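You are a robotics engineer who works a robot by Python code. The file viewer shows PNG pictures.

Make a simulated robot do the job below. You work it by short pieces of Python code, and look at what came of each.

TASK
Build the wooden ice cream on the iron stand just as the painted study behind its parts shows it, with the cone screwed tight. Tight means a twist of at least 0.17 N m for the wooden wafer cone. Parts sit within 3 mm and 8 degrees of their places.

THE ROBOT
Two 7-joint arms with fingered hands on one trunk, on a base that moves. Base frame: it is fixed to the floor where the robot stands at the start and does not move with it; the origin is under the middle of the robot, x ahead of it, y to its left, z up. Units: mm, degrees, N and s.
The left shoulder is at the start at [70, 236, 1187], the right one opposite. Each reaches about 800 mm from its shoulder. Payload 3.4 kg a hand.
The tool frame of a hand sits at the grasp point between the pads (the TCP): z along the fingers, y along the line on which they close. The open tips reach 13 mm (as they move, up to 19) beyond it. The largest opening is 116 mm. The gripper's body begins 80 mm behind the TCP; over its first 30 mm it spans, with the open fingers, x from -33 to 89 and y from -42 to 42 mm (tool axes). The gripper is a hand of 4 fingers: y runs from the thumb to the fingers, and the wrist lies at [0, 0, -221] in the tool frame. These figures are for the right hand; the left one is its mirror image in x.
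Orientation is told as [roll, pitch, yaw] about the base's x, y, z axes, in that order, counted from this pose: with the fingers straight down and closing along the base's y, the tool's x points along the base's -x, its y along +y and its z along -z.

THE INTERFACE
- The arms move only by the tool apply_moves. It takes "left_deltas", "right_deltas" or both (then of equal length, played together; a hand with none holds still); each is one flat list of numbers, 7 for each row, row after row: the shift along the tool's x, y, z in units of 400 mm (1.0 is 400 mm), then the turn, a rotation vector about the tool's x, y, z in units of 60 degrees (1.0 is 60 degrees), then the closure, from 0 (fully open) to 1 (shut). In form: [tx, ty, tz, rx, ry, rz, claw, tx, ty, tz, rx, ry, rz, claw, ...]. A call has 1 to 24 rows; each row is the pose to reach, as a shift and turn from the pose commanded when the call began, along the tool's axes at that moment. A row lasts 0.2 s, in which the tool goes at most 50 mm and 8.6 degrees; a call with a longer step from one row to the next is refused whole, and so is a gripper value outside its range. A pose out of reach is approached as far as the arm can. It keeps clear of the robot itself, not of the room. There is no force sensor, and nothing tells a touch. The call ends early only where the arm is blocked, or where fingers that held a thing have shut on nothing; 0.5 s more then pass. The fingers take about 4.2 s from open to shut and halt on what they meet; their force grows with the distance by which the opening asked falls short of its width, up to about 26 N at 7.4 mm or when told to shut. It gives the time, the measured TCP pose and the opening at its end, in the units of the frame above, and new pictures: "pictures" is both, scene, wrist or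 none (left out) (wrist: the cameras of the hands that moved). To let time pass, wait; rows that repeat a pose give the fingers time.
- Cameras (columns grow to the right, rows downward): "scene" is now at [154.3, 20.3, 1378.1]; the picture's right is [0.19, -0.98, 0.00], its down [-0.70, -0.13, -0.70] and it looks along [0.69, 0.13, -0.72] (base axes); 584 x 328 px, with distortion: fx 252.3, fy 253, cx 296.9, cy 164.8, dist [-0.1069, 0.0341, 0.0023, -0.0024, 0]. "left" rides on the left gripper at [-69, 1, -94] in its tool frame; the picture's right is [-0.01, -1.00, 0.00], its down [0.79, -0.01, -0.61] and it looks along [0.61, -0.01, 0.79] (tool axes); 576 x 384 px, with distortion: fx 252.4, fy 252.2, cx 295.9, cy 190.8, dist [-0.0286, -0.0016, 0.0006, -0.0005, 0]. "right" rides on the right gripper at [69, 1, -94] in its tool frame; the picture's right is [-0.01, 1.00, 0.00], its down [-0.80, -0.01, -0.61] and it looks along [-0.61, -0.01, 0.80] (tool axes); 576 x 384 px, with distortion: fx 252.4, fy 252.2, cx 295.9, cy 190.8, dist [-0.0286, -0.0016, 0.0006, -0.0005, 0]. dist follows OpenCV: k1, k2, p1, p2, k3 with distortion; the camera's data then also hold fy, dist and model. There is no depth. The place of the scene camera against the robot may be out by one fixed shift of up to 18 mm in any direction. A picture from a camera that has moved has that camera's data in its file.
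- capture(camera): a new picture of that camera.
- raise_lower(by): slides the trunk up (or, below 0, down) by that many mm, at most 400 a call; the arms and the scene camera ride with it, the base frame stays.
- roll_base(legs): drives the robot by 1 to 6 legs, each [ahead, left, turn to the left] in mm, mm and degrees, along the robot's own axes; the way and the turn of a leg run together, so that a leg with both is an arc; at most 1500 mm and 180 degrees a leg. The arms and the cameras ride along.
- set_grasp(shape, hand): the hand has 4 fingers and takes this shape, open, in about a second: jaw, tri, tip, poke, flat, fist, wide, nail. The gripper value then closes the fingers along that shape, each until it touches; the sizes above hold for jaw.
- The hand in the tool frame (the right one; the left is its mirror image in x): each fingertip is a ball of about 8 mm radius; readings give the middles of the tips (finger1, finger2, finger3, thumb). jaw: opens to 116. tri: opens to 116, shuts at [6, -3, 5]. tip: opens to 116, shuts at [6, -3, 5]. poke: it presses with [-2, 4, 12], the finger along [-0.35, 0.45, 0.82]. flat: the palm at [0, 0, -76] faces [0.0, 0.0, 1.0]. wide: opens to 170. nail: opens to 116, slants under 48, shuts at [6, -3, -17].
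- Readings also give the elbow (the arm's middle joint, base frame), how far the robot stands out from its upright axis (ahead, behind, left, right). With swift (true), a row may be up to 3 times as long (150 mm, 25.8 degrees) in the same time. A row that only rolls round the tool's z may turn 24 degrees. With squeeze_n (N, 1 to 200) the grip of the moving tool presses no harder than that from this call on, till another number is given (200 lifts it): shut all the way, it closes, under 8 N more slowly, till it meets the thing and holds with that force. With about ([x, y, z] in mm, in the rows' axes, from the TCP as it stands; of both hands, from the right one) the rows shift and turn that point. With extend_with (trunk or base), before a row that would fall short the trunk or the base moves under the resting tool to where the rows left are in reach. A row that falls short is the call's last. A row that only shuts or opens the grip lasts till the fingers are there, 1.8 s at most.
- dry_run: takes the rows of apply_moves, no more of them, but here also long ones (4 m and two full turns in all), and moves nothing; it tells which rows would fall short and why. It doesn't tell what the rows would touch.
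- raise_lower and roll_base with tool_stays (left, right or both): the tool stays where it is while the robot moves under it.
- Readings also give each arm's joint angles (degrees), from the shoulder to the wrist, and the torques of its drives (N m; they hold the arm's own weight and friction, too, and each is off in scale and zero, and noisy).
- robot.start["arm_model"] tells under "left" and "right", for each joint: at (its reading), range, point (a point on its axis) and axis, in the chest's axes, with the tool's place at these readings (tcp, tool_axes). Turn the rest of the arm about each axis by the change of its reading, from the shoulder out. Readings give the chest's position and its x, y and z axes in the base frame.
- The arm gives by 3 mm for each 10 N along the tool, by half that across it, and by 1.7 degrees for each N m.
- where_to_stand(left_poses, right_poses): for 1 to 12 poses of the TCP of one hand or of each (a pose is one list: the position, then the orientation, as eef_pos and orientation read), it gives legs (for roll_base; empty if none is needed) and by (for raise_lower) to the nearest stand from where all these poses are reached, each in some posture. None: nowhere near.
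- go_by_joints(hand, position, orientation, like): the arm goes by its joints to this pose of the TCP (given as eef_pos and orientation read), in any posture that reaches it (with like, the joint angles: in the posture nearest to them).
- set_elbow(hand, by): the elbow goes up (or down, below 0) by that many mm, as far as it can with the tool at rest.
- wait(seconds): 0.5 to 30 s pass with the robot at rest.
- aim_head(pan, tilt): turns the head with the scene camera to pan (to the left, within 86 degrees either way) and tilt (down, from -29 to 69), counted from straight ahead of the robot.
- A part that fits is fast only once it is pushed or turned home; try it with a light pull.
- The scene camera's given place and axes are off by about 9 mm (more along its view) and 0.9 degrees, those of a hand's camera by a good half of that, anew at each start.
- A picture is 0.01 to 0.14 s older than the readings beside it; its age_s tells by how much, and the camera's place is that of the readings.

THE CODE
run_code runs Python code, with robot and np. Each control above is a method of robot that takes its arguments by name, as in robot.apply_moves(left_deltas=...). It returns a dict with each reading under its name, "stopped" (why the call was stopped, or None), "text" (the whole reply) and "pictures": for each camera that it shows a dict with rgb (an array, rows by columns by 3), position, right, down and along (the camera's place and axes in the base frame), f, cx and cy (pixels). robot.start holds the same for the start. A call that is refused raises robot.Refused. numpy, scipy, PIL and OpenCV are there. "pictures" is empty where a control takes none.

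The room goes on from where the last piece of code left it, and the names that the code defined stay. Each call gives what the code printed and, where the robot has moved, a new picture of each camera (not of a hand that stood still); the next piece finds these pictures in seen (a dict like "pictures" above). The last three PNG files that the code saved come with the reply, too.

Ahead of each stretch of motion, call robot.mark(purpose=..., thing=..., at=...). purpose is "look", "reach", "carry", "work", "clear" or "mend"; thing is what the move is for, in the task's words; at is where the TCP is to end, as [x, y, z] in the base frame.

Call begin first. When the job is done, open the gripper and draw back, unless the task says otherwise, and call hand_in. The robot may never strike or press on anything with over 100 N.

Request:
begin()

```text
The code runs in /workdir/runs/start0.
time: 0.0
left_eef_pos: [398.4, 317.4, 1042.1]
left_orientation: [-0.2, 0.1, 0.0]
left_grip_width: 116.1
left_shape: jaw
left_fingertips: [[-19.0, 66.3, 4.6], [19.7, 66.4, 5.5], [18.1, -66.5, 5.0], [-20.0, -65.2, 4.7]]
left_joint angles: [55.2, 70.4, -36.1, 119.1, 89.9, -113.1, 133.3]
left_joint torques: [8.13, 4.18, 4.26, 0.0, 0.0, 0.08, 0.01]
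left_elbow: [171.2, 486.8, 1144.2]
right_eef_pos: [476.8, -80.4, 1131.1]
right_orientation: [-0.1, 0.0, 0.0]
right_grip_width: 115.7
right_shape: jaw
right_fingertips: [[19.5, 66.2, 4.1], [-18.8, 65.5, 5.4], [-19.2, -65.9, 5.0], [19.3, -65.2, 5.6]]
right_joint angles: [95.4, 22.7, -67.0, 85.8, 93.4, -115.2, -25.1]
right_joint torques: [18.06, 0.11, 8.55, 0.01, 0.21, 0.07, -0.06]
right_elbow: [327.8, -318.7, 1224.3]
trunk travel left (down, up): [-693.0, 247.0]
robot x, y, heading: [-3.5, -0.5, -0.1]
stands out: [523.0, 263.0, 563.0, 389.0]
chest position: [2.8, 1.3, 1185.9]
chest axes: [[1.0, 0.0, -0.0027], [0.0, 1.0, -0.0009], [0.0027, 0.0009, 1.0]]
head pan, tilt: [10.7, 45.6]
at 0 s; pictures: scene, right, left
```

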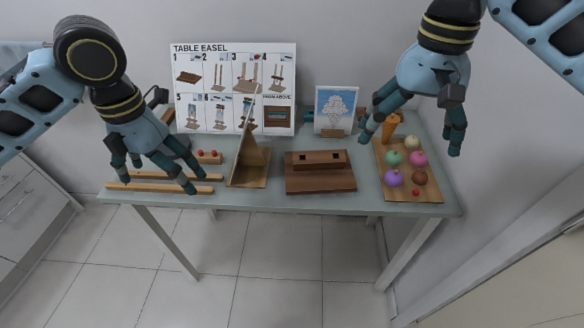

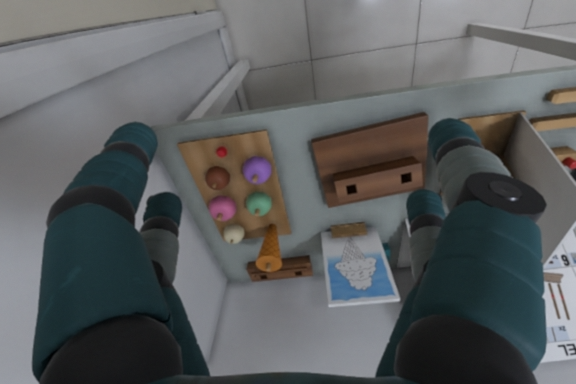

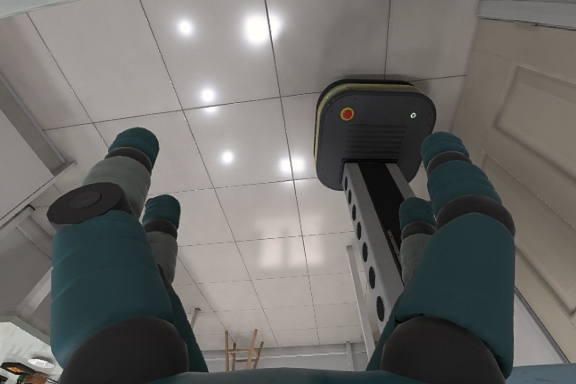

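```python
from PIL import Image
import cv2, json
s=robot.start
print([k for k in s.keys()])
for k,p in s['pictures'].items():
    print(k,{a:b for a,b in p.items() if a!='rgb'})
def crop(p,box,scale,name):
    im=Image.fromarray(p['rgb'] if isinstance(p,dict) else p).crop(box)
    im=im.resize((int(im.width*scale),int(im.height*scale)),Image.BICUBIC)
    im.save(name)
crop(s['pictures']['scene'],(270,60,480,230),5,'a.png')
crop(s['pictures']['right'],(160,100,430,320),4,'b.png')
crop(s['pictures']['scene'],(80,30,320,230),4,'c.png')
print(s['arm_model'])
```

```text
['stopped', 'text', 'time', 'left_eef_pos', 'left_orientation', 'left_grip_width', 'left_shape', 'left_fingertips', 'left_joint angles', 'left_joint torques', 'left_elbow', 'right_eef_pos', 'right_orientation', 'right_grip_width', 'right_shape', 'right_fingertips', 'right_joint angles', 'right_joint torques', 'right_elbow', 'trunk travel left (down, up)', 'robot x, y, heading', 'stands out', 'chest position', 'chest axes', 'head pan, tilt', 'pictures', 'arm_model']
scene {'position': array([ 154.3,   20.3, 1378.1]), 'right': array([ 1.856e-01, -9.826e-01,  4.000e-04]), 'down': array([-0.7037, -0.1332, -0.6979]), 'along': array([ 0.6858,  0.1292, -0.7162]), 'f': 252.3, 'cx': 296.9, 'cy': 164.8, 'fy': 253.0, 'dist': array([-0.1069,  0.0341,  0.0023, -0.0024,  0.    ]), 'model': 'radial', 'age_s': 0.037}
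right {'position': array([ 407. ,  -78. , 1226.3]), 'right': array([ 0.009 ,  1.    , -0.0011]), 'down': array([ 0.7951, -0.0065,  0.6066]), 'along': array([ 0.6065, -0.0063, -0.7951]), 'f': 252.4, 'cx': 295.9, 'cy': 190.8, 'fy': 252.2, 'dist': array([-0.0286, -0.0016,  0.0006, -0.0005,  0.    ]), 'model': 'radial', 'age_s': 0.04}
left {'position': array([ 466.5,  319.9, 1135.2]), 'right': array([ 0.0093, -1.    ,  0.0011]), 'down': array([-0.7946, -0.0067,  0.6071]), 'along': array([-0.6071, -0.0066, -0.7946]), 'f': 252.4, 'cx': 295.9, 'cy': 190.8, 'fy': 252.2, 'dist': array([-0.0286, -0.0016,  0.0006, -0.0005,  0.    ]), 'model': 'radial', 'age_s': 0.026}
{'left': {'at': [55.16, 70.45, -36.14, 119.06, 89.95, -113.12, 133.29], 'range': [[-66.0, 170.0], [-23.0, 147.0], [-147.0, 147.0], [2.0, 144.0], [-164.0, 164.0], [-115.0, 115.0], [-172.0, 172.0]], 'point': [[66.8, 168.1, 0.4], [66.8, 235.0, 0.5], [89.4, 312.3, -15.1], [168.3, 487.1, -41.4], [252.8, 446.7, -2.8], [390.6, 316.5, 78.9], [390.9, 316.6, 23.9]], 'axis': [[0.0, -1.0, -0.0009], [0.569, -0.0008, 0.8223], [-0.2752, -0.9425, 0.1896], [0.2901, -0.2694, -0.9183], [-0.6675, 0.6306, -0.3959], [-0.6855, -0.728, -0.004], [-0.0053, -0.0004, 1.0]], 'slides': [False, False, False, False, False, False, False], 'tcp': [391.8, 316.6, -142.5], 'tool_axes': [[-1.0, -0.0002, -0.0053], [-0.0002, 1.0, 0.0004], [0.0053, 0.0004, -1.0]]}, 'right': {'at': [95.41, 22.66, -67.02, 85.79, 93.41, -115.24, -25.1], 'range': [[-66.0, 170.0], [-23.0, 147.0], [-147.0, 147.0], [2.0, 144.0], [-164.0, 164.0], [-115.0, 115.0], [-172.0, 172.0]], 'point': [[66.8, -170.3, 0.1], [66.8, -237.2, 0.0], [142.1, -268.8, 7.4], [327.0, -318.3, 36.6], [389.7, -251.6, 79.9], [468.5, -82.7, 168.5], [468.8, -82.6, 113.5]], 'axis': [[0.0, -1.0, -0.0009], [0.097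, 0.0009, -0.9953], [0.9184, -0.3854, 0.0892], [-0.239, -0.3611, 0.9014], [0.3818, 0.8186, 0.4292], [0.9054, -0.4245, 0.004], [0.0049, 0.001, -1.0]], 'slides': [False, False, False, False, False, False, False], 'tcp': [469.6, -82.4, -52.9], 'tool_axes': [[-1.0, 0.0003, -0.0049], [0.0003, 1.0, 0.001], [0.0049, 0.001, -1.0]]}}
at 0 s; pictures: a.png, b.png, c.png
```

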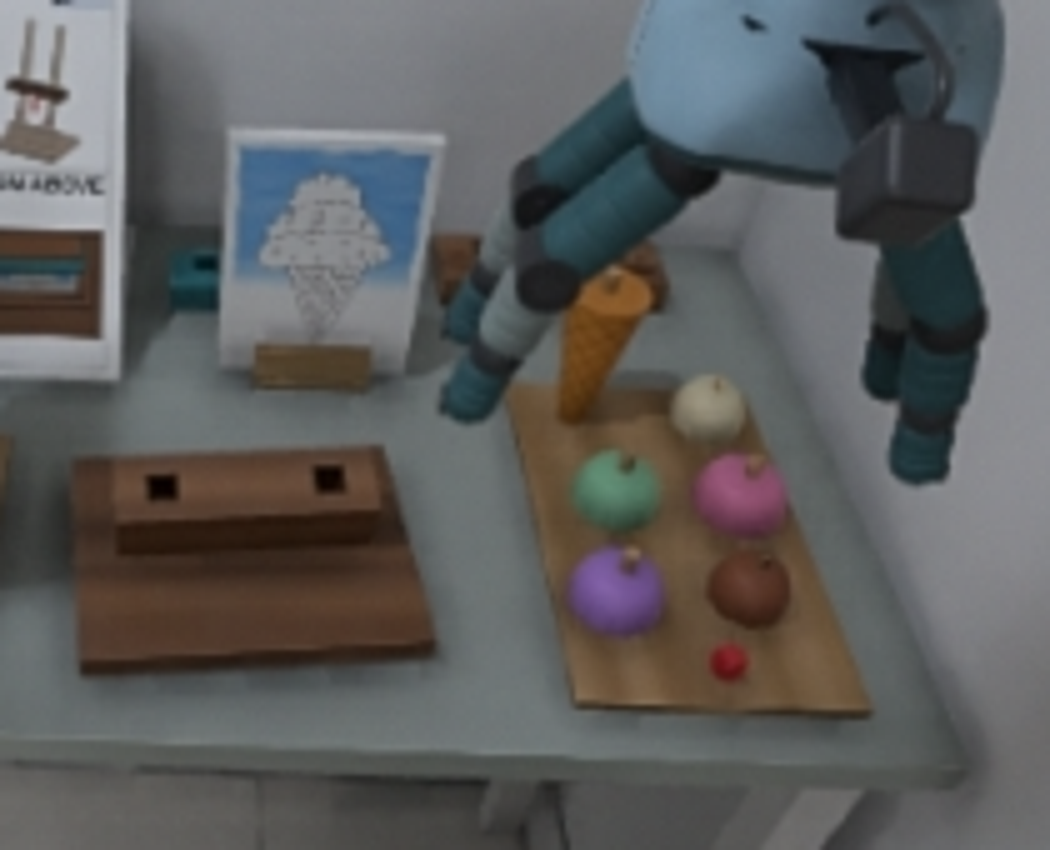

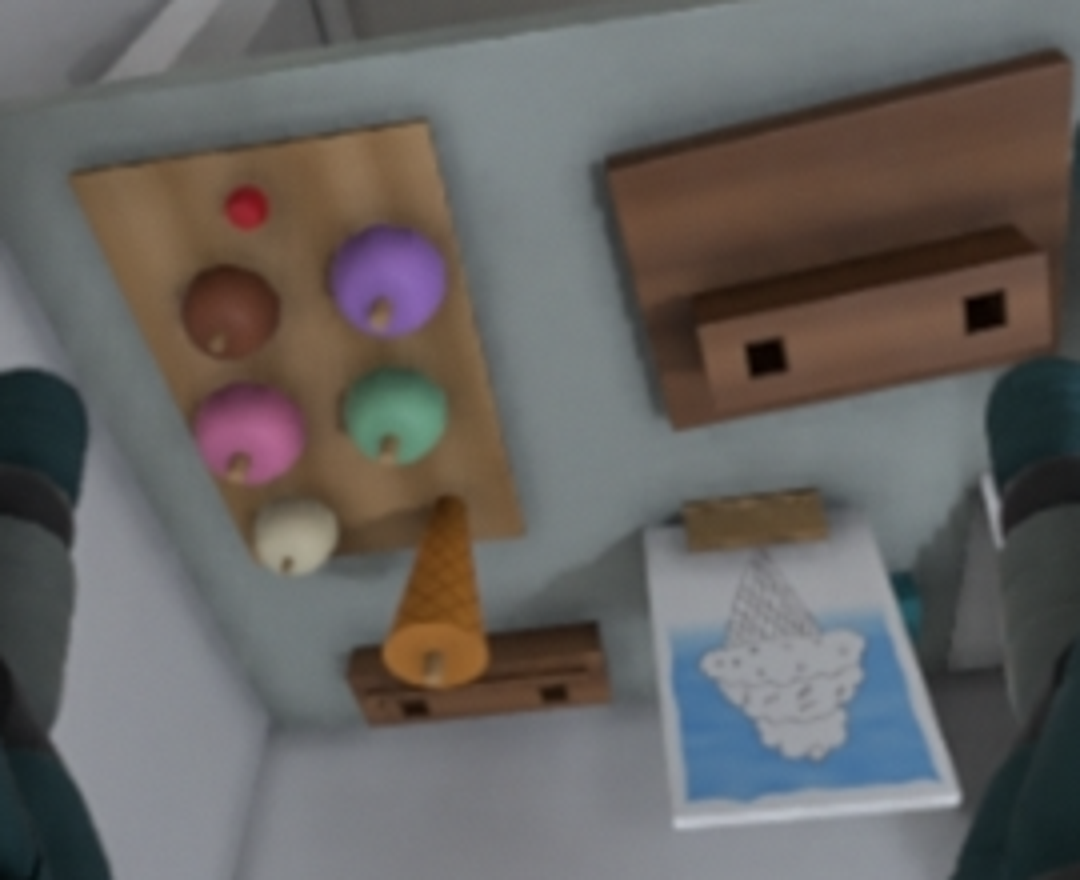

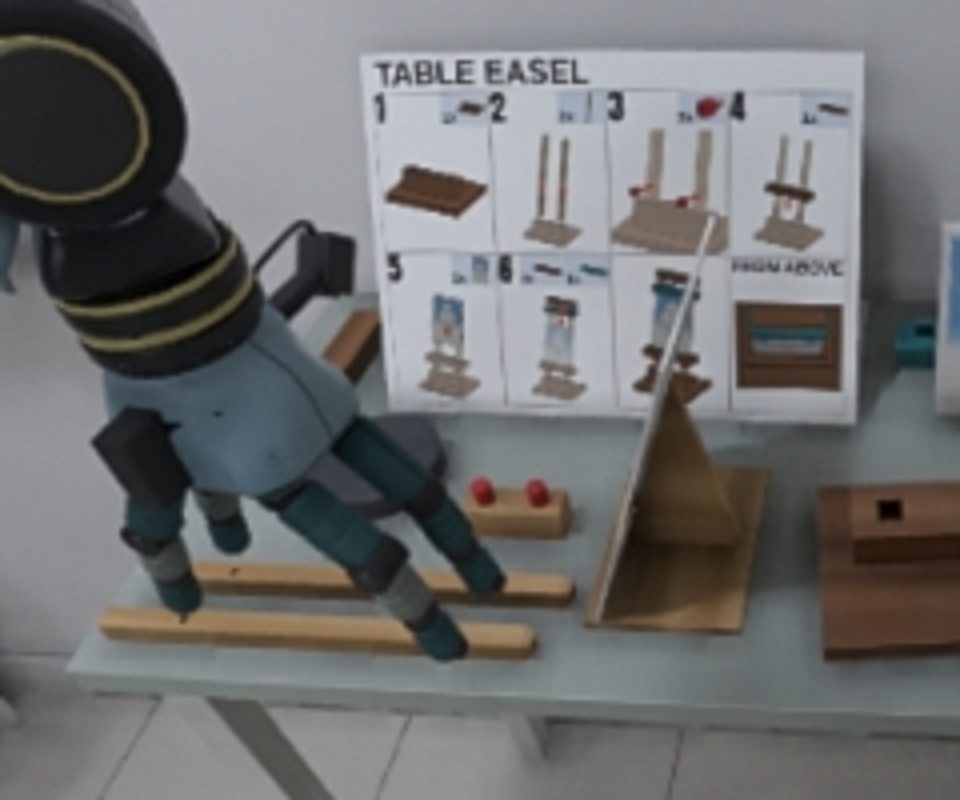

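```python
from scipy.spatial.transform import Rotation as Rot
def K(p): return np.array([[p['f'],0,p['cx']],[0,p.get('fy',p['f']),p['cy']],[0,0,1]])
def ray(p,u,v):
    n=cv2.undistortPointsIter(np.array([[[u,v]]],float),K(p),np.array(p['dist']),None,None,(cv2.TERM_CRITERIA_COUNT|cv2.TERM_CRITERIA_EPS,100,1e-10))[0,0]
    d=n[0]*np.array(p['right'])+n[1]*np.array(p['down'])+np.array(p['along'])
    return np.array(p['position'],float),d/np.linalg.norm(d)
def onz(p,u,v,z):
    o,d=ray(p,u,v); return o+d*(z-o[2])/d[2]
def proj(p,X):
    X=np.atleast_2d(np.array(X,float))-p['position']
    c=np.stack([X@p['right'],X@p['down'],X@p['along']],1)
    uv,_=cv2.projectPoints(c,np.zeros(3),np.zeros(3),K(p),np.array(p['dist']))
    return uv[:,0,:]
def tri(obs):
    A=np.zeros((3,3));b=np.zeros(3);R=[]
    for p,u,v in obs:
        o,d=ray(p,u,v);M=np.eye(3)-np.outer(d,d);A+=M;b+=M@o;R.append((o,M))
    X=np.linalg.solve(A,b)
    return X,[float(np.linalg.norm(M@(X-o))) for o,M in R]
np.set_printoptions(precision=1,suppress=True)
S0=s['pictures']['scene'];R0=s['pictures']['right']
def sa(x,y): return (S0,270+x/5-.5,60+y/5-.5)
def rb(x,y): return (R0,160+x/4-.5,100+y/4-.5)
pts={'cherry':((729,662),(247,207)),'board FL':((577,705),(428,123)),'board FR':((869,711),(74,177)),'board BL':((506,385),(524,533)),
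'purple':((617,592),(389,281)),'brown':((749,588),(230,312)),'green':((617,490),(396,415)),'pink':((741,493),(250,433)),'van':((709,408),(296,537)),
'conetop':((611,292),(436,655)),'conebot':((571,415),(450,502)),'hole1':((163,487),(985,311)),'hole2':((329,478),(767,357)),'canvas TL':((228,130),(959,800)),'canvasTR':((444,136),(676,826))}
for k,(a,b) in pts.items():
    print(k,*tri([sa(*a),rb(*b)]))
```

```text
cherry [ 588.9 -198.1  886. ] [4.749574211982542, 4.749574211982537]
board FL [ 564.5 -127.   865.6] [2.7701106265793345, 2.770110626579358]
board FR [ 589.4 -277.3  860.5] [7.104488039901433, 7.1044880399015025]
board BL [737.4 -87.7 920.9] [4.845113310373921, 4.84511331037397]
purple [ 614.2 -142.3  899.2] [2.2723756135268207, 2.272375613526744]
brown [ 624.8 -207.2  904.1] [4.789116315071051, 4.789116315071005]
green [ 654.7 -138.2  931.7] [0.6902564903441714, 0.6902564903439666]
pink [ 651.2 -194.   944.7] [4.154504655882505, 4.154504655882481]
van [ 659.2 -167.1  989.5] [2.0822932856628675, 2.082293285663001]
conetop [ 671.4 -112.3 1034.7] [4.617045114928705, 4.617045114928691]
conebot [ 693.6 -116.5  942.8] [2.9595195495850013, 2.9595195495849005]
hole1 [632.   93.9 905.6] [5.368555897953398, 5.368555897953318]
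hole2 [641.8   7.1 920. ] [4.481402043987825, 4.481402043987804]
canvas TL [ 809.5   90.8 1014.9] [10.782128902383338, 10.782128902383224]
canvasTR [ 796.7  -29.7 1031.6] [10.803416223039328, 10.803416223039479]
at 0 s; pictures: none, as the robot has not moved
```

```python
for z in (800,850):
  print('z',z)
  for k,(u,v) in {'tFL':(97,198),'tFR':(463,213),'tBR':(418,110),'tBL':(165,104),'cardbase FL':(226,186),'cardbase FR':(265,188),'cardbase BR':(272,147),'disc':(174,147),'discR':(191,144),'instr L':(177,133),'instr R':(294,135),'stick L':(105,186),'stick R':(214,190),'conebot':(384,143),'cherry':(415,193)}.items():
    print(' ',k,onz(S0,u,v,z))
print('feet',onz(S0,197,278,0),onz(S0,380,290,0))
crop(S0,(0,0,584,328),2.5,'a.png')
crop(R0,(0,0,576,384),2.5,'b.png')
```

```text
z 800
  tFL [463.3 684.1 800. ]
  tFR [ 610.4 -371.1  800. ]
  tBR [1121.7 -319.7  800. ]
  tBL [965.2 757.8 800. ]
  cardbase FL [582.5 315.6 800. ]
  cardbase FR [597.1 199.1 800. ]
  cardbase BR [775.8 224.5 800. ]
  disc [713.9 565.7 800. ]
  discR [739.5 512.2 800. ]
  instr L [788.2 596.2 800. ]
  instr R [853.6 162.8 800. ]
  stick L [508.7 692.3 800. ]
  stick R [561.3 345.1 800. ]
  conebot [ 871.9 -159.8  800. ]
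  cherry [ 659.4 -240.4  800. ]
z 850
  tFL [436.6 626.7 850. ]
  tFR [ 571.  -337.2  850. ]
  tBR [1038.  -290.3  850. ]
  tBL [895.  694.1 850. ]
  cardbase FL [545.4 290.1 850. ]
  cardbase FR [558.8 183.6 850. ]
  cardbase BR [722.  206.9 850. ]
  disc [665.5 518.5 850. ]
  discR [688.9 469.7 850. ]
  instr L [733.3 546.4 850. ]
  instr R [793.2 150.5 850. ]
  stick L [478.1 634.2 850. ]
  stick R [526.1 317.  850. ]
  conebot [ 809.8 -144.2  850. ]
  cherry [ 615.7 -217.9  850. ]
feet [533.4 642.3   0. ] [ 653.9 -333.1    0. ]
at 0 s; pictures: a.png, b.png
```

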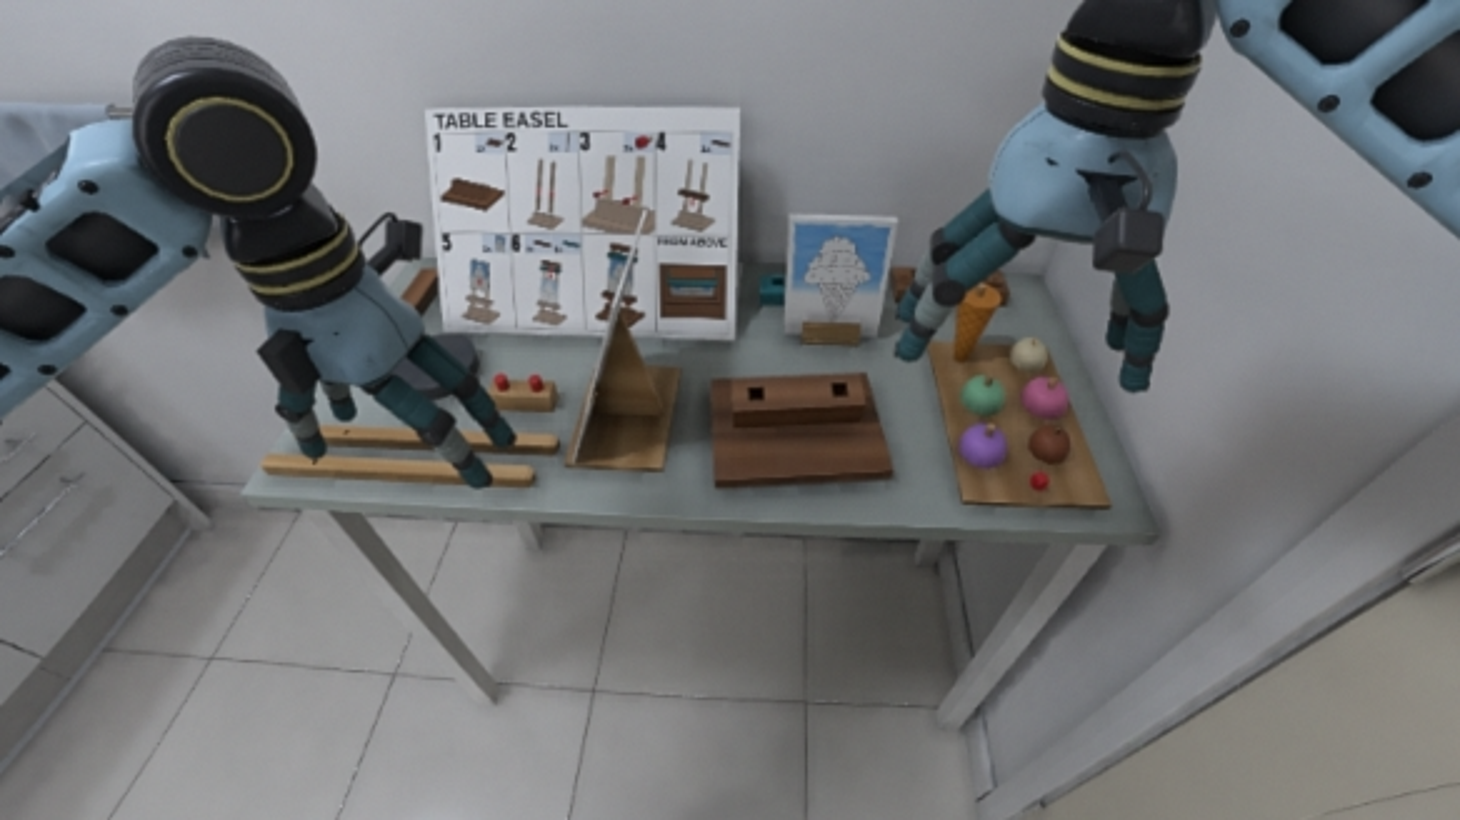

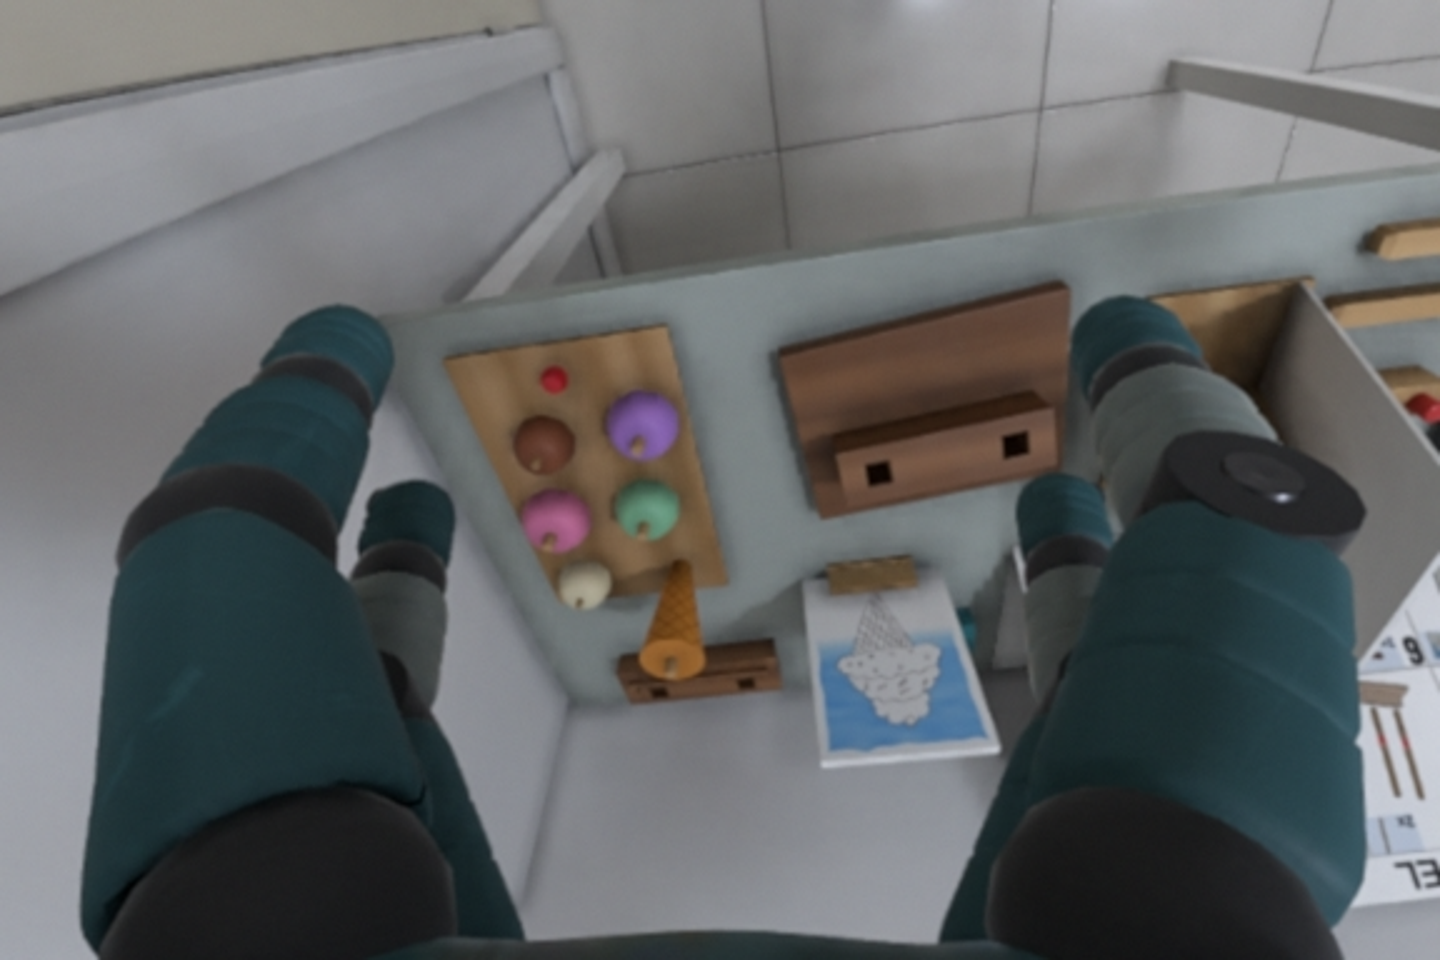

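```python
L0=s['pictures']['left']
print('wall floor',onz(S0,945/2.5,570/2.5,0),onz(S0,980/2.5,795/2.5,0), onz(R0,590/2.5,230/2.5,0),onz(R0,548/2.5,70/2.5,0))
def onx(p,u,v,x):
    o,d=ray(p,u,v); return o+d*(x-o[0])/d[0]
def ony(p,u,v,y):
    o,d=ray(p,u,v); return o+d*(y-o[1])/d[1]
print('card near bottom',tri([(S0,577/2.5,458/2.5),(R0,1303/2.5,283/2.5)]))
print('stick end',tri([(S0,533/2.5,475/2.5),(R0,1370/2.5,240/2.5)]))
print('easel base FL',tri([(S0,715/2.5,482/2.5),(R0,1068/2.5,288/2.5)]))
print('easel base FR',tri([(S0,891/2.5,473/2.5),(R0,780/2.5,353/2.5)]))
print('table FR',tri([(S0,1157/2.5,535/2.5),(R0,372/2.5,325/2.5)]))
print('foot L',tri([(S0,490/2.5,698/2.5),(R0,1172/2.5,75/2.5)]))
print('foot R',tri([(S0,948/2.5,722/2.5),(R0,612/2.5,158/2.5)]))
print('card far top',onx(S0,643/2.5,210/2.5,790))
print('card near top',onx(R0,1470/2.5,520/2.5,600))
print('instr top',onx(S0,740/2.5,108/2.5,930),onx(S0,427/2.5,108/2.5,870))
for z in (100,200,300):
  print(z,[onz(L0,u,v,z) for u,v in [(316,110),(316,170),(345,80),(410,82),(436,110),(335,190)]])
crop(L0,(280,60,480,384),3,'a.png')
```

```text
wall floor [1030.5 -329.3    0. ] [ 526.2 -390.9    0. ] [ 751.8 -365.5    0. ] [ 491.2 -397.3    0. ]
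card near bottom (array([548.2, 273.9, 853.8]), [5.948912823391283, 5.948912823391541])
stick end (array([526.4, 319.2, 838.6]), [7.223670576147202, 7.223670576147237])
easel base FL (array([549.4, 122.7, 853. ]), [1.9217404883607847, 1.9217404883609397])
easel base FR (array([581.1, -55.3, 872.6]), [0.11325881569011954, 0.11325881569005504])
table FR (array([ 577. , -335.3,  834.8]), [8.986389970583229, 8.986389970583213])
foot L (array([495.8, 594.7,  96.7]), [6.805173991146316, 6.8051739911463365])
foot R (array([ 592.4, -277.3,  186.6]), [4.525663814393496, 4.525663814393524])
card far top [ 790.   256.7 1025.9]
card near top [ 600.   268.2 1010.4]
instr top [ 930.   169.  1099.3] [ 870.   558.7 1102.6]
100 [array([ 99.6, 231.6, 100. ]), array([-196.3,  214.8,  100. ]), array([219.8, 125.4, 100. ]), array([ 216.9, -131.3,  100. ]), array([ 107.6, -272.4,  100. ]), array([-317.5,  109.8,  100. ])]
200 [array([135. , 240.1, 200. ]), array([-132.3,  225. ,  200. ]), array([243.6, 144.2, 200. ]), array([241. , -87.7, 200. ]), array([ 142.3, -215.2,  200. ]), array([-241.8,  130.1,  200. ])]
300 [array([170.5, 248.7, 300. ]), array([-68.3, 235.1, 300. ]), array([267.4, 163. , 300. ]), array([265.1, -44.1, 300. ]), array([ 177., -158.,  300.]), array([-166. ,  150.4,  300. ])]
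at 0 s; pictures: a.png
```

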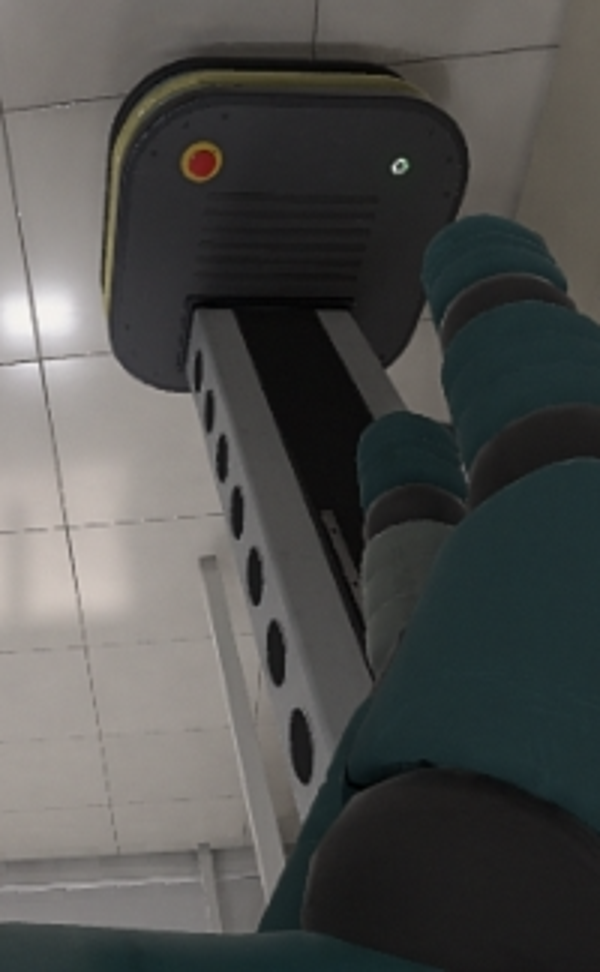

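```python
from scipy.optimize import least_squares
AM=s['arm_model']
def fk(hand,q,full=False):
    m=AM[hand];R=np.eye(3);t=np.zeros(3);P=[]
    for i in range(7):
        a=np.array(m['axis'][i]);a=a/np.linalg.norm(a);p=np.array(m['point'][i])
        P.append(R@p+t)
        Ri=Rot.from_rotvec(a*np.radians(q[i]-m['at'][i])).as_matrix()
        t=R@(p-Ri@p)+t;R=R@Ri
    X=R@np.array(m['tcp'])+t;A=R@np.array(m['tool_axes']).T
    return (X,A,P) if full else (X,A)
R_DOWN=np.diag([-1.,1,-1])
def ori2R(o): return Rot.from_euler('xyz',o,degrees=True).as_matrix()@R_DOWN
def R2ori(R): return Rot.from_matrix(R@R_DOWN.T).as_euler('xyz',degrees=True)
def ik(hand,X,R,chest,head,q0,w=0.02):
    C=Rot.from_euler('z',head,degrees=True).as_matrix()
    Xc=C.T@(np.array(X)-chest);Rc=C.T@R
    rg=np.array(AM[hand]['range'])
    q0=np.clip(q0,rg[:,0]+1,rg[:,1]-1)
    def f(q):
        x,A=fk(hand,q)
        return np.r_[x-Xc,300*Rot.from_matrix(A@Rc.T).as_rotvec(),w*(q-q0)[:6]]
    r=least_squares(f,q0,bounds=(rg[:,0],rg[:,1]))
    x,A,P=fk(hand,r.x,True)
    return r.x,np.linalg.norm(r.fun[:6]),C@P[3]+chest
q0=np.array(s['right_joint angles'])
for st in [(280,300,1287,28),(300,280,1287,25),(300,280,1250,30)]:
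  print(st)
  for k,X in {'cone':(872,-160,915),'van':(860,-255,825),'cherry':(660,-240,810),'stand':(715,560,950),'top':(715,560,1140),'over':(700,260,1200)}.items():
    q,e,el=ik('right',X,ori2R([0,0,10]),np.array(st[:3],float),st[3],q0)
    print('  ',k,q,round(e,1),el)
print('cabinet',onz(S0,84,208,0),onz(S0,0,290,0))
```

```text
(280, 300, 1287, 28)
   cone [  64.2   89.1  -96.5   59.7  107.2  -62.3 -105.6] 0.0 [ 603.2 -106.  1269.8]
   van [  30.7   65.   -58.1   11.4  109.9  -62.  -137. ] 22.1 [ 635.6  -48.5 1176.4]
   cherry [ 11.4  98.8 -96.6  76.  -12.9  23.1  28.9] 0.0 [ 574.  -123.4 1299.5]
   stand [ 72.6   2.5 -86.1  61.8  73.3 -84.7 -12.5] 0.0 [ 674.6  260.  1207.7]
   top [  90.3    2.8  -76.    65.2   84.4 -102.9  -10.1] 0.0 [ 685.9  263.6 1296.2]
   over [  88.4   63.9  -61.   125.7  106.5 -112.6   -7. ] 0.0 [ 686.8  -18.1 1297.1]
(300, 280, 1287, 25)
   cone [ 66.2  89.8 -95.9  70.  100.9 -62.4 -97.5] 0.0 [ 599.6 -143.7 1272.4]
   van [  36.2   61.7  -60.5   11.5  105.6  -63.8 -135.3] 1.7 [ 649.3  -71.5 1173.3]
   cherry [ -5.5 101.4 -78.9  84.9 -18.8  17.4  35.2] 0.1 [ 583.7 -151.4 1312.9]
   stand [ 73.1  -8.1 -87.2  52.   73.7 -83.9 -14.4] 0.0 [ 664.4  262.  1211.6]
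   top [  91.7   -7.4  -76.9   56.    84.2 -101.7  -12. ] 0.0 [ 676.3  263.3 1302.4]
   over [  87.7   53.9  -60.7  124.4  105.4 -113.3   -1.7] 0.0 [ 712.7  -16.8 1294.3]
(300, 280, 1250, 30)
   cone [  76.7  101.4 -101.5   75.7   99.   -67.1  -97.8] 0.0 [ 589.8 -142.6 1250.3]
   van [  38.4   82.6  -92.7   36.5  135.   -56.  -130.4] 0.0 [ 643.5 -104.5 1199.5]
   cherry [  87.5  130.3 -131.2   89.7   92.4  -47.  -112.1] 0.0 [ 448.3 -165.3 1237.7]
   stand [ 75.9   2.5 -84.5  65.3  75.3 -88.5  -7.7] 0.0 [ 699.4  255.8 1186.5]
   top [  94.2    0.2  -74.2   62.6   86.6 -106.1   -7.5] 0.0 [ 699.   266.9 1278.9]
   over [  97.    60.5  -62.5  124.6  113.8 -115.     0.3] 0.0 [ 722.4  -10.6 1282.6]
cabinet [ 797.7 1633.5    0. ] [ 255.  1670.6    0. ]
at 0 s; pictures: none, as the robot has not moved
```

```python
def show(r):
    print({k:r[k] for k in ['stopped','time','right_eef_pos','right_orientation','right_grip_width','right_joint angles','right_joint torques','right_elbow','left_eef_pos','robot x, y, heading','chest position'] if k in r})
robot.mark(purpose='reach',thing='the stand at the table from which the ice cream parts, the painted study and the iron stand are in reach',at=[745,440,1231])
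r=robot.raise_lower(by=100);show(r)
th=np.radians(28);d=np.array([288,288.])
al=Rot.from_euler('z',-th/2).as_matrix()[:2,:2]@d*(th/2)/np.sin(th/2)
r=robot.roll_base(legs=[[float(al[0]),float(al[1]),28]]);show(r)
S1a=r['pictures']['scene']
r=robot.aim_head(pan=-28,tilt=60);show(r)
S1=r['pictures']['scene']
crop(S1,(0,0,584,328),2.5,'a.png')
```

```text
{'stopped': None, 'time': 1.9, 'right_eef_pos': [476.5, -80.9, 1229.9], 'right_orientation': [-0.1, 0.1, 0.0], 'right_grip_width': 115.7, 'right_joint angles': [95.1, 22.7, -66.9, 86.0, 93.2, -115.3, -25.1], 'right_joint torques': [18.76, -0.23, 8.81, -0.02, 0.28, -0.05, 0.03], 'right_elbow': [329.6, -317.6, 1322.4], 'left_eef_pos': [399.5, 319.4, 1140.5], 'robot x, y, heading': [-3.5, -0.5, -0.1], 'chest position': [2.5, 0.4, 1288.6]}
{'stopped': None, 'time': 5.3, 'right_eef_pos': [749.5, 433.7, 1230.5], 'right_orientation': [0.0, 0.1, 27.5], 'right_grip_width': 115.7, 'right_joint angles': [95.1, 22.7, -66.8, 85.9, 93.2, -115.4, -25.0], 'right_joint torques': [18.07, -0.4, 8.56, -0.35, 0.13, 0.08, -0.07], 'right_elbow': [729.8, 158.5, 1325.5], 'left_eef_pos': [495.5, 750.2, 1141.6], 'robot x, y, heading': [289.4, 283.7, 27.4], 'chest position': [292.5, 286.1, 1286.5]}
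{'stopped': None, 'time': 6.8, 'right_eef_pos': [749.4, 432.8, 1231.1], 'right_orientation': [0.0, 0.1, 27.5], 'right_grip_width': 115.7, 'right_joint angles': [95.1, 22.6, -66.9, 85.9, 93.2, -115.4, -25.1], 'right_joint torques': [17.76, 0.18, 8.43, -0.2, 0.16, 0.02, -0.01], 'right_elbow': [729.8, 158.5, 1325.5], 'left_eef_pos': [494.3, 751.9, 1141.2], 'robot x, y, heading': [289.4, 283.7, 27.4], 'chest position': [292.8, 286.6, 1286.5]}
at 7 s; pictures: scene, right, left, a.png
```

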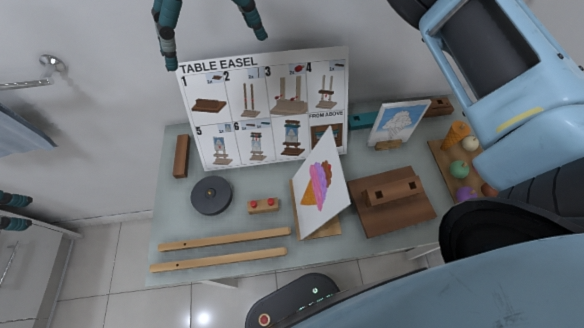

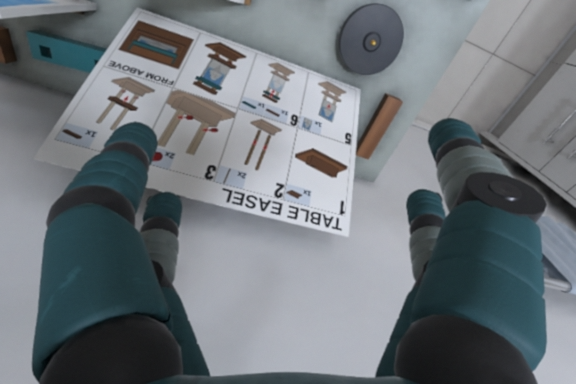

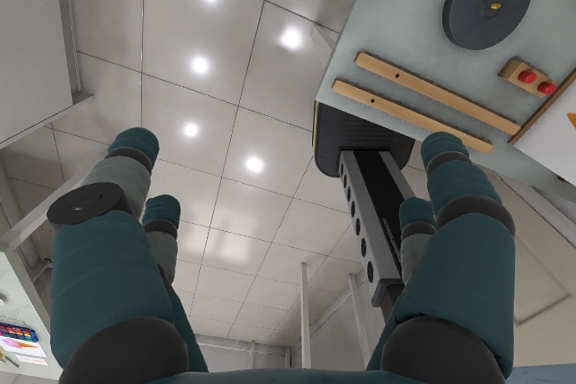

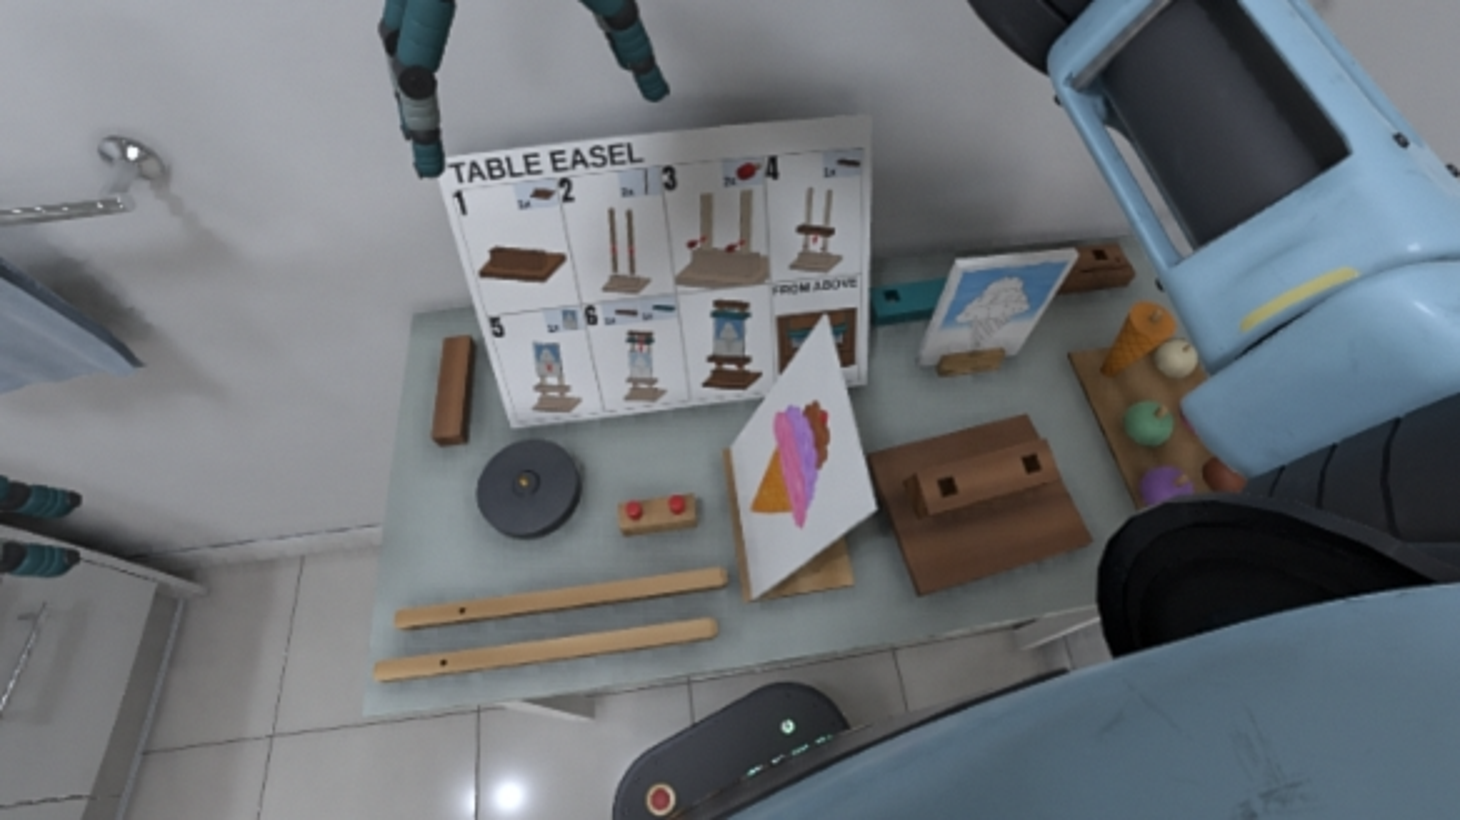

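```python
def cap(cam,n=4):
    ps=[robot.capture(camera=cam)['pictures'][cam] for i in range(n)]
    p=dict(ps[-1]);p['rgb']=np.mean([q['rgb'].astype(float) for q in ps],0).round().astype(np.uint8)
    return p
S1=cap('scene',6);R1=cap('right');L1=cap('left')
for p in (S1,R1,L1): print({a:np.round(b,4).tolist() for a,b in p.items() if a in('position','right','down','along')})
src=np.float32([[826,315],[877,510],[753,598],[729,448]])/2.5-.5
dst=np.float32([[0,0],[600,0],[600,800],[0,800]])
W=cv2.warpPerspective(S1['rgb'],cv2.getPerspectiveTransform(src,dst),(600,800),flags=cv2.INTER_CUBIC)
Image.fromarray(W).save('a.png')
def cr(p,box,scale):
    im=Image.fromarray(p['rgb']).crop(box); return np.array(im.resize((int(im.width*scale),int(im.height*scale)),Image.BICUBIC))
Image.fromarray(np.hstack([cr(S1,(170,155,250,235),6),cr(R1,(330,0,410,80),6),cr(L1,(450,0,530,80),6)])).save('b.png')
crop(S1a,(0,0,584,328),2.5,'c.png')
```

```text
{'position': [419.5, 310.4, 1456.0], 'right': [-0.0091, -1.0, 0.0021], 'down': [-0.8663, 0.0068, -0.4994], 'along': [0.4994, -0.0064, -0.8663]}
{'position': [687.3, 404.1, 1326.4], 'right': [-0.4543, 0.8909, -0.0032], 'down': [0.7077, 0.3631, 0.6061], 'along': [0.5411, 0.273, -0.7954]}
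{'position': [556.2, 783.8, 1234.0], 'right': [0.4691, -0.8832, 0.0013], 'down': [-0.7018, -0.3719, 0.6075], 'along': [-0.5361, -0.2859, -0.7942]}
at 7 s; pictures: a.png, b.png, c.png
```

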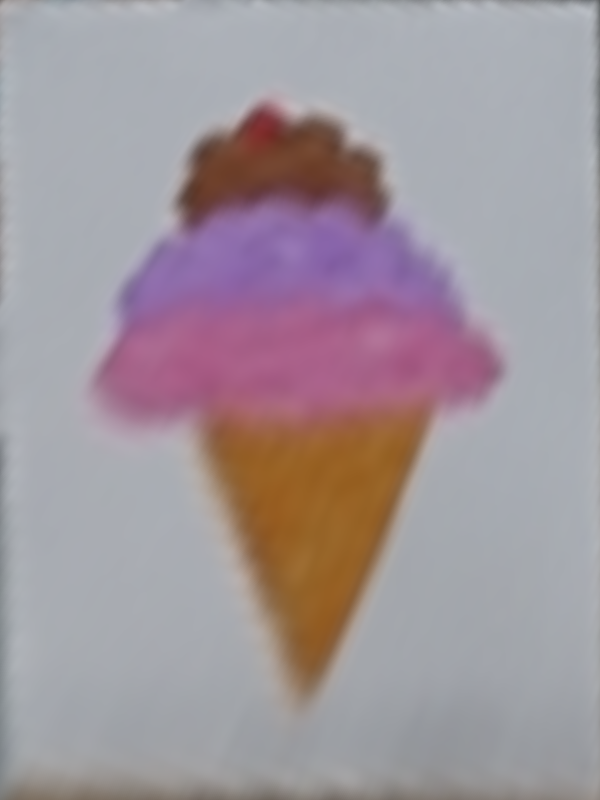

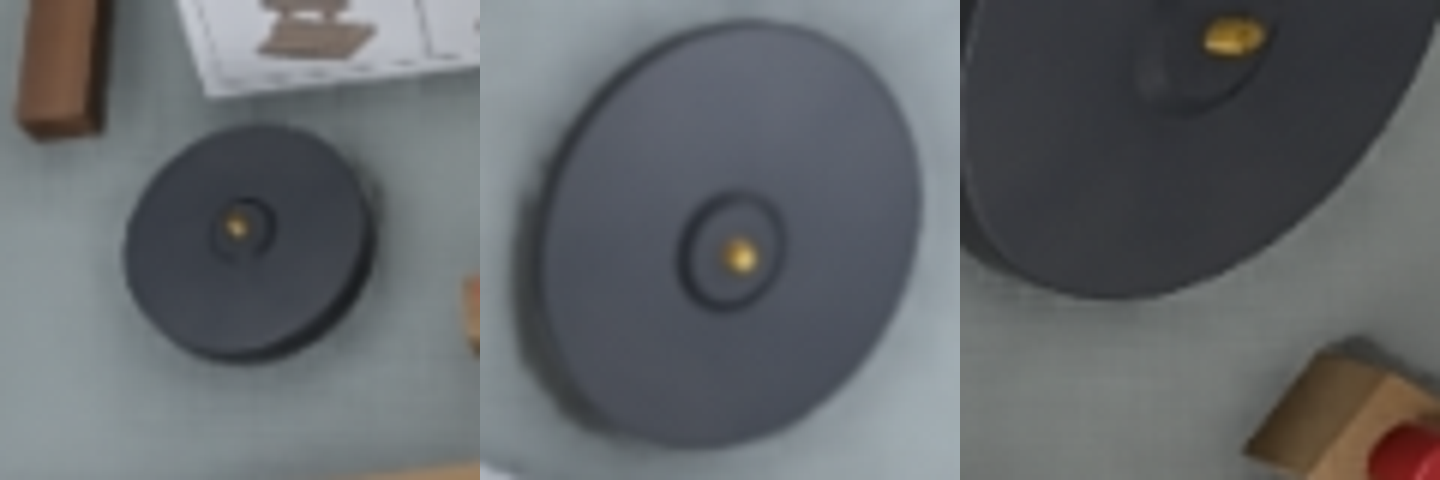

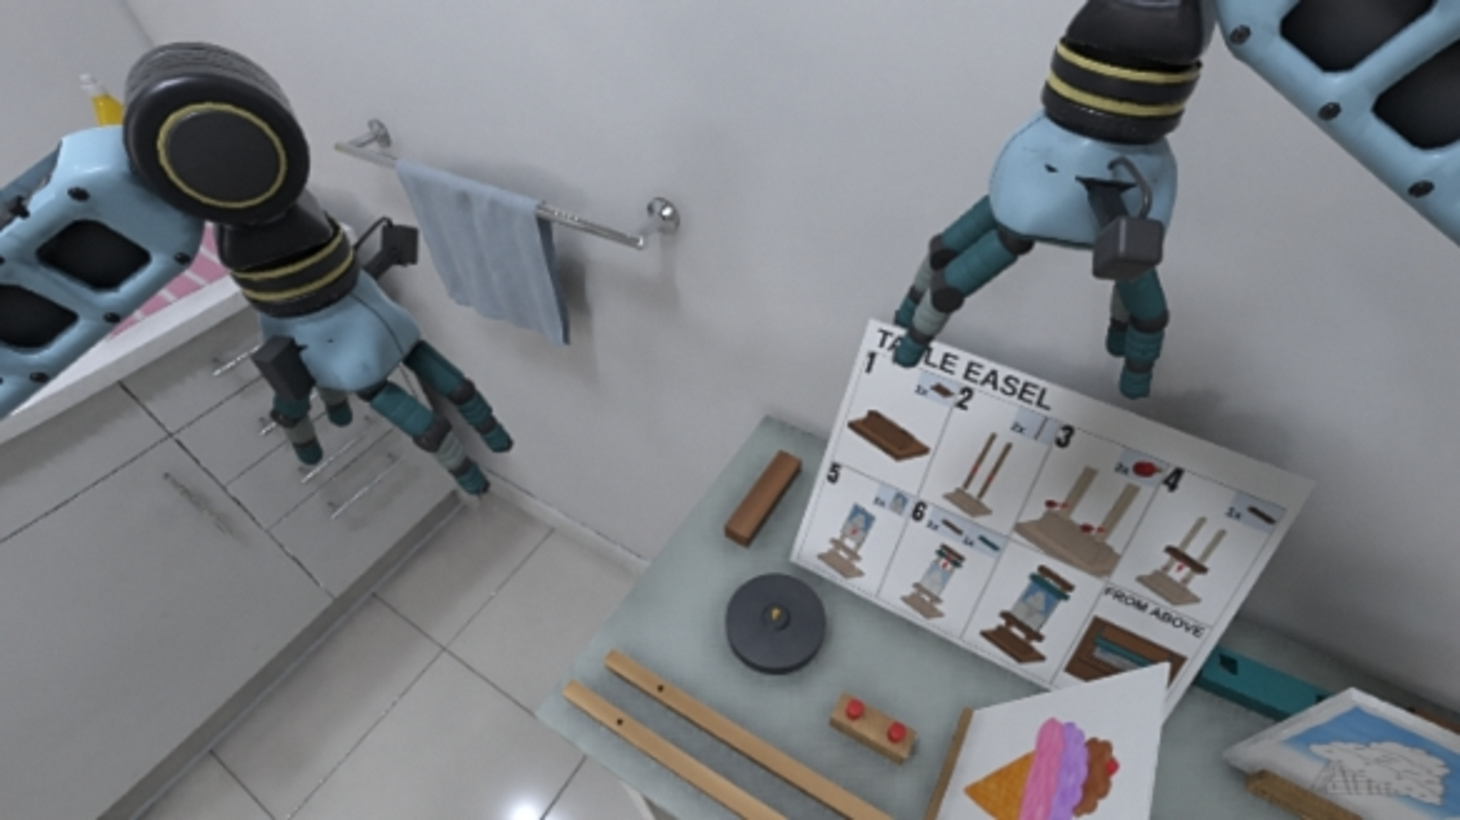

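```python
from PIL import ImageDraw
V={'S0':S0,'S1':S1,'S1a':S1a,'R0':R0,'R1':R1,'L1':L1}
f=lambda x,y:(x/2.5-.5,y/2.5-.5)
OBS={
'stud':{'S1':(170+236/6-.5,155+225/6-.5),'R1':(330+264/6-.5,260/6-.5),'L1':(450+288/6-.5,34/6-.5),'S1a':f(776,610)},
'sh1':{'S1':f(462,611),'S1a':f(660,688),'L1':(397,76),'S0':(80+235/4-.5,30+571/4-.5)},
'sh2':{'S1':f(443,663),'S1a':f(620,722),'L1':(372.5,100)},
'k1':{'S1':f(633,510),'S1a':f(855,708),'L1':(528,76),'S0':(80+482/4-.5,30+488/4-.5)},
'k2':{'S1':f(677,503),'S1a':f(897,732),'L1':(548,87),'S0':(80+537/4-.5,30+490/4-.5)},
'iTL':{'S1a':f(869,319),'R1':(349,236),'S0':f(426,108)},
'iTR':{'S1':f(871,115),'S1a':f(1316,481),'R1':(35,159),'S0':f(740,108)},
'iBL':{'S1':f(511,427),'S1a':f(791,559),'R1':(361,88),'S0':f(443,332)},
'iBR':{'S1':f(867,384),'R1':(139,8),'S0':f(736,339)},
'h1':{'S1':f(948,486),'S0':sa(163,487)[1:],'R0':rb(985,311)[1:]},
'h2':{'S1':f(1031,463),'S0':sa(329,478)[1:],'R0':rb(767,357)[1:]},
'green':{'S1':f(1148,423),'S0':sa(617,490)[1:],'R0':rb(396,415)[1:]},
'van':{'S1':f(1176,358),'S0':sa(709,408)[1:],'R0':rb(296,537)[1:]},
'cTL':{'S1':f(955,259),'S0':sa(228,130)[1:],'R0':rb(959,802)[1:],'S1a':f(1352,688)},
'cTR':{'S1':f(1077,249),'S0':sa(444,136)[1:],'R0':rb(676,828)[1:]},
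'sTF':{'S1':f(826,315),'S1a':f(1167,662),'S0':f(644,210)},
'eFL':{'S1':f(921,593),'S0':sa(82,664)[1:],'R0':rb(1070,66)[1:]},
'eFR':{'S1':f(1091,541),'S0':sa(435,644)[1:],'R0':rb(607,172)[1:]},
}
def sheet(items,name,h=10,sc=8,cols=9):
    W=(2*h+1)*sc
    im=Image.new('RGB',(W*cols,W*((len(items)+cols-1)//cols)))
    for i,(lab,p,(u,v)) in enumerate(items):
        M=np.float32([[sc,0,W/2-.5-sc*u],[0,sc,W/2-.5-sc*v]])
        t=Image.fromarray(cv2.warpAffine(p['rgb'],M,(W,W),flags=cv2.INTER_CUBIC));d=ImageDraw.Draw(t)
        d.line([W/2-4,W/2,W/2+4,W/2],fill=(0,255,0));d.line([W/2,W/2-4,W/2,W/2+4],fill=(0,255,0));d.text((2,2),lab,fill=(255,255,0))
        im.paste(t,((i%cols)*W,(i//cols)*W))
    im.save(name)
sheet([(k+' '+v,V[v],uv) for k,o in OBS.items() for v,uv in o.items()],'a.png')
for k,o in OBS.items():
    X,e=tri([(V[v],*uv) for v,uv in o.items()]);print(k,X,np.array(e))
```

```text
stud [686.2 545.9 839.2] [7.4 8.2 8.1 7.5]
sh1 [556.6 595.  821. ] [ 4.9  1.6 11.1  7.2]
sh2 [505.5 605.8 810.8] [4.9 2.4 7.3]
k1 [656.3 424.7 840.9] [ 4.4  3.4 13.6  9.7]
k2 [662.6 379.7 840.7] [ 5.6  3.5 13.8  9.6]
iTL [ 885.7  581.1 1097. ] [5.5 5.8 6.3]
iTR [ 967.7  180.9 1079.6] [ 4.6  4.  14.1  7.6]
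iBL [754.9 568.6 837.5] [4.9 3.2 6.  4.7]
iBR [818.1 162.2 823.1] [ 6.2 13.3  7.2]
h1 [657.6 103.  880.9] [ 7.5  4.9 11.9]
h2 [680.7  12.2 882.5] [ 7.7  5.6 12.5]
green [ 749.2 -164.3  840.1] [ 8.2  7.5 14.4]
van [ 841.1 -232.6  840.3] [ 8.6  8.6 16.4]
cTL [ 845.8   98.1 1000.8] [ 8.2  6.8 16.3  2.2]
cTR [ 861.   -29.6 1002.9] [ 8.5  8.  16.3]
sTF [ 741.1  239.6 1053.4] [1.7 2.8 1.2]
eFL [565.1 130.7 833.8] [6.3 3.  8.2]
eFR [611.8 -57.3 836.7] [ 7.5  4.  10. ]
at 7 s; pictures: a.png
```

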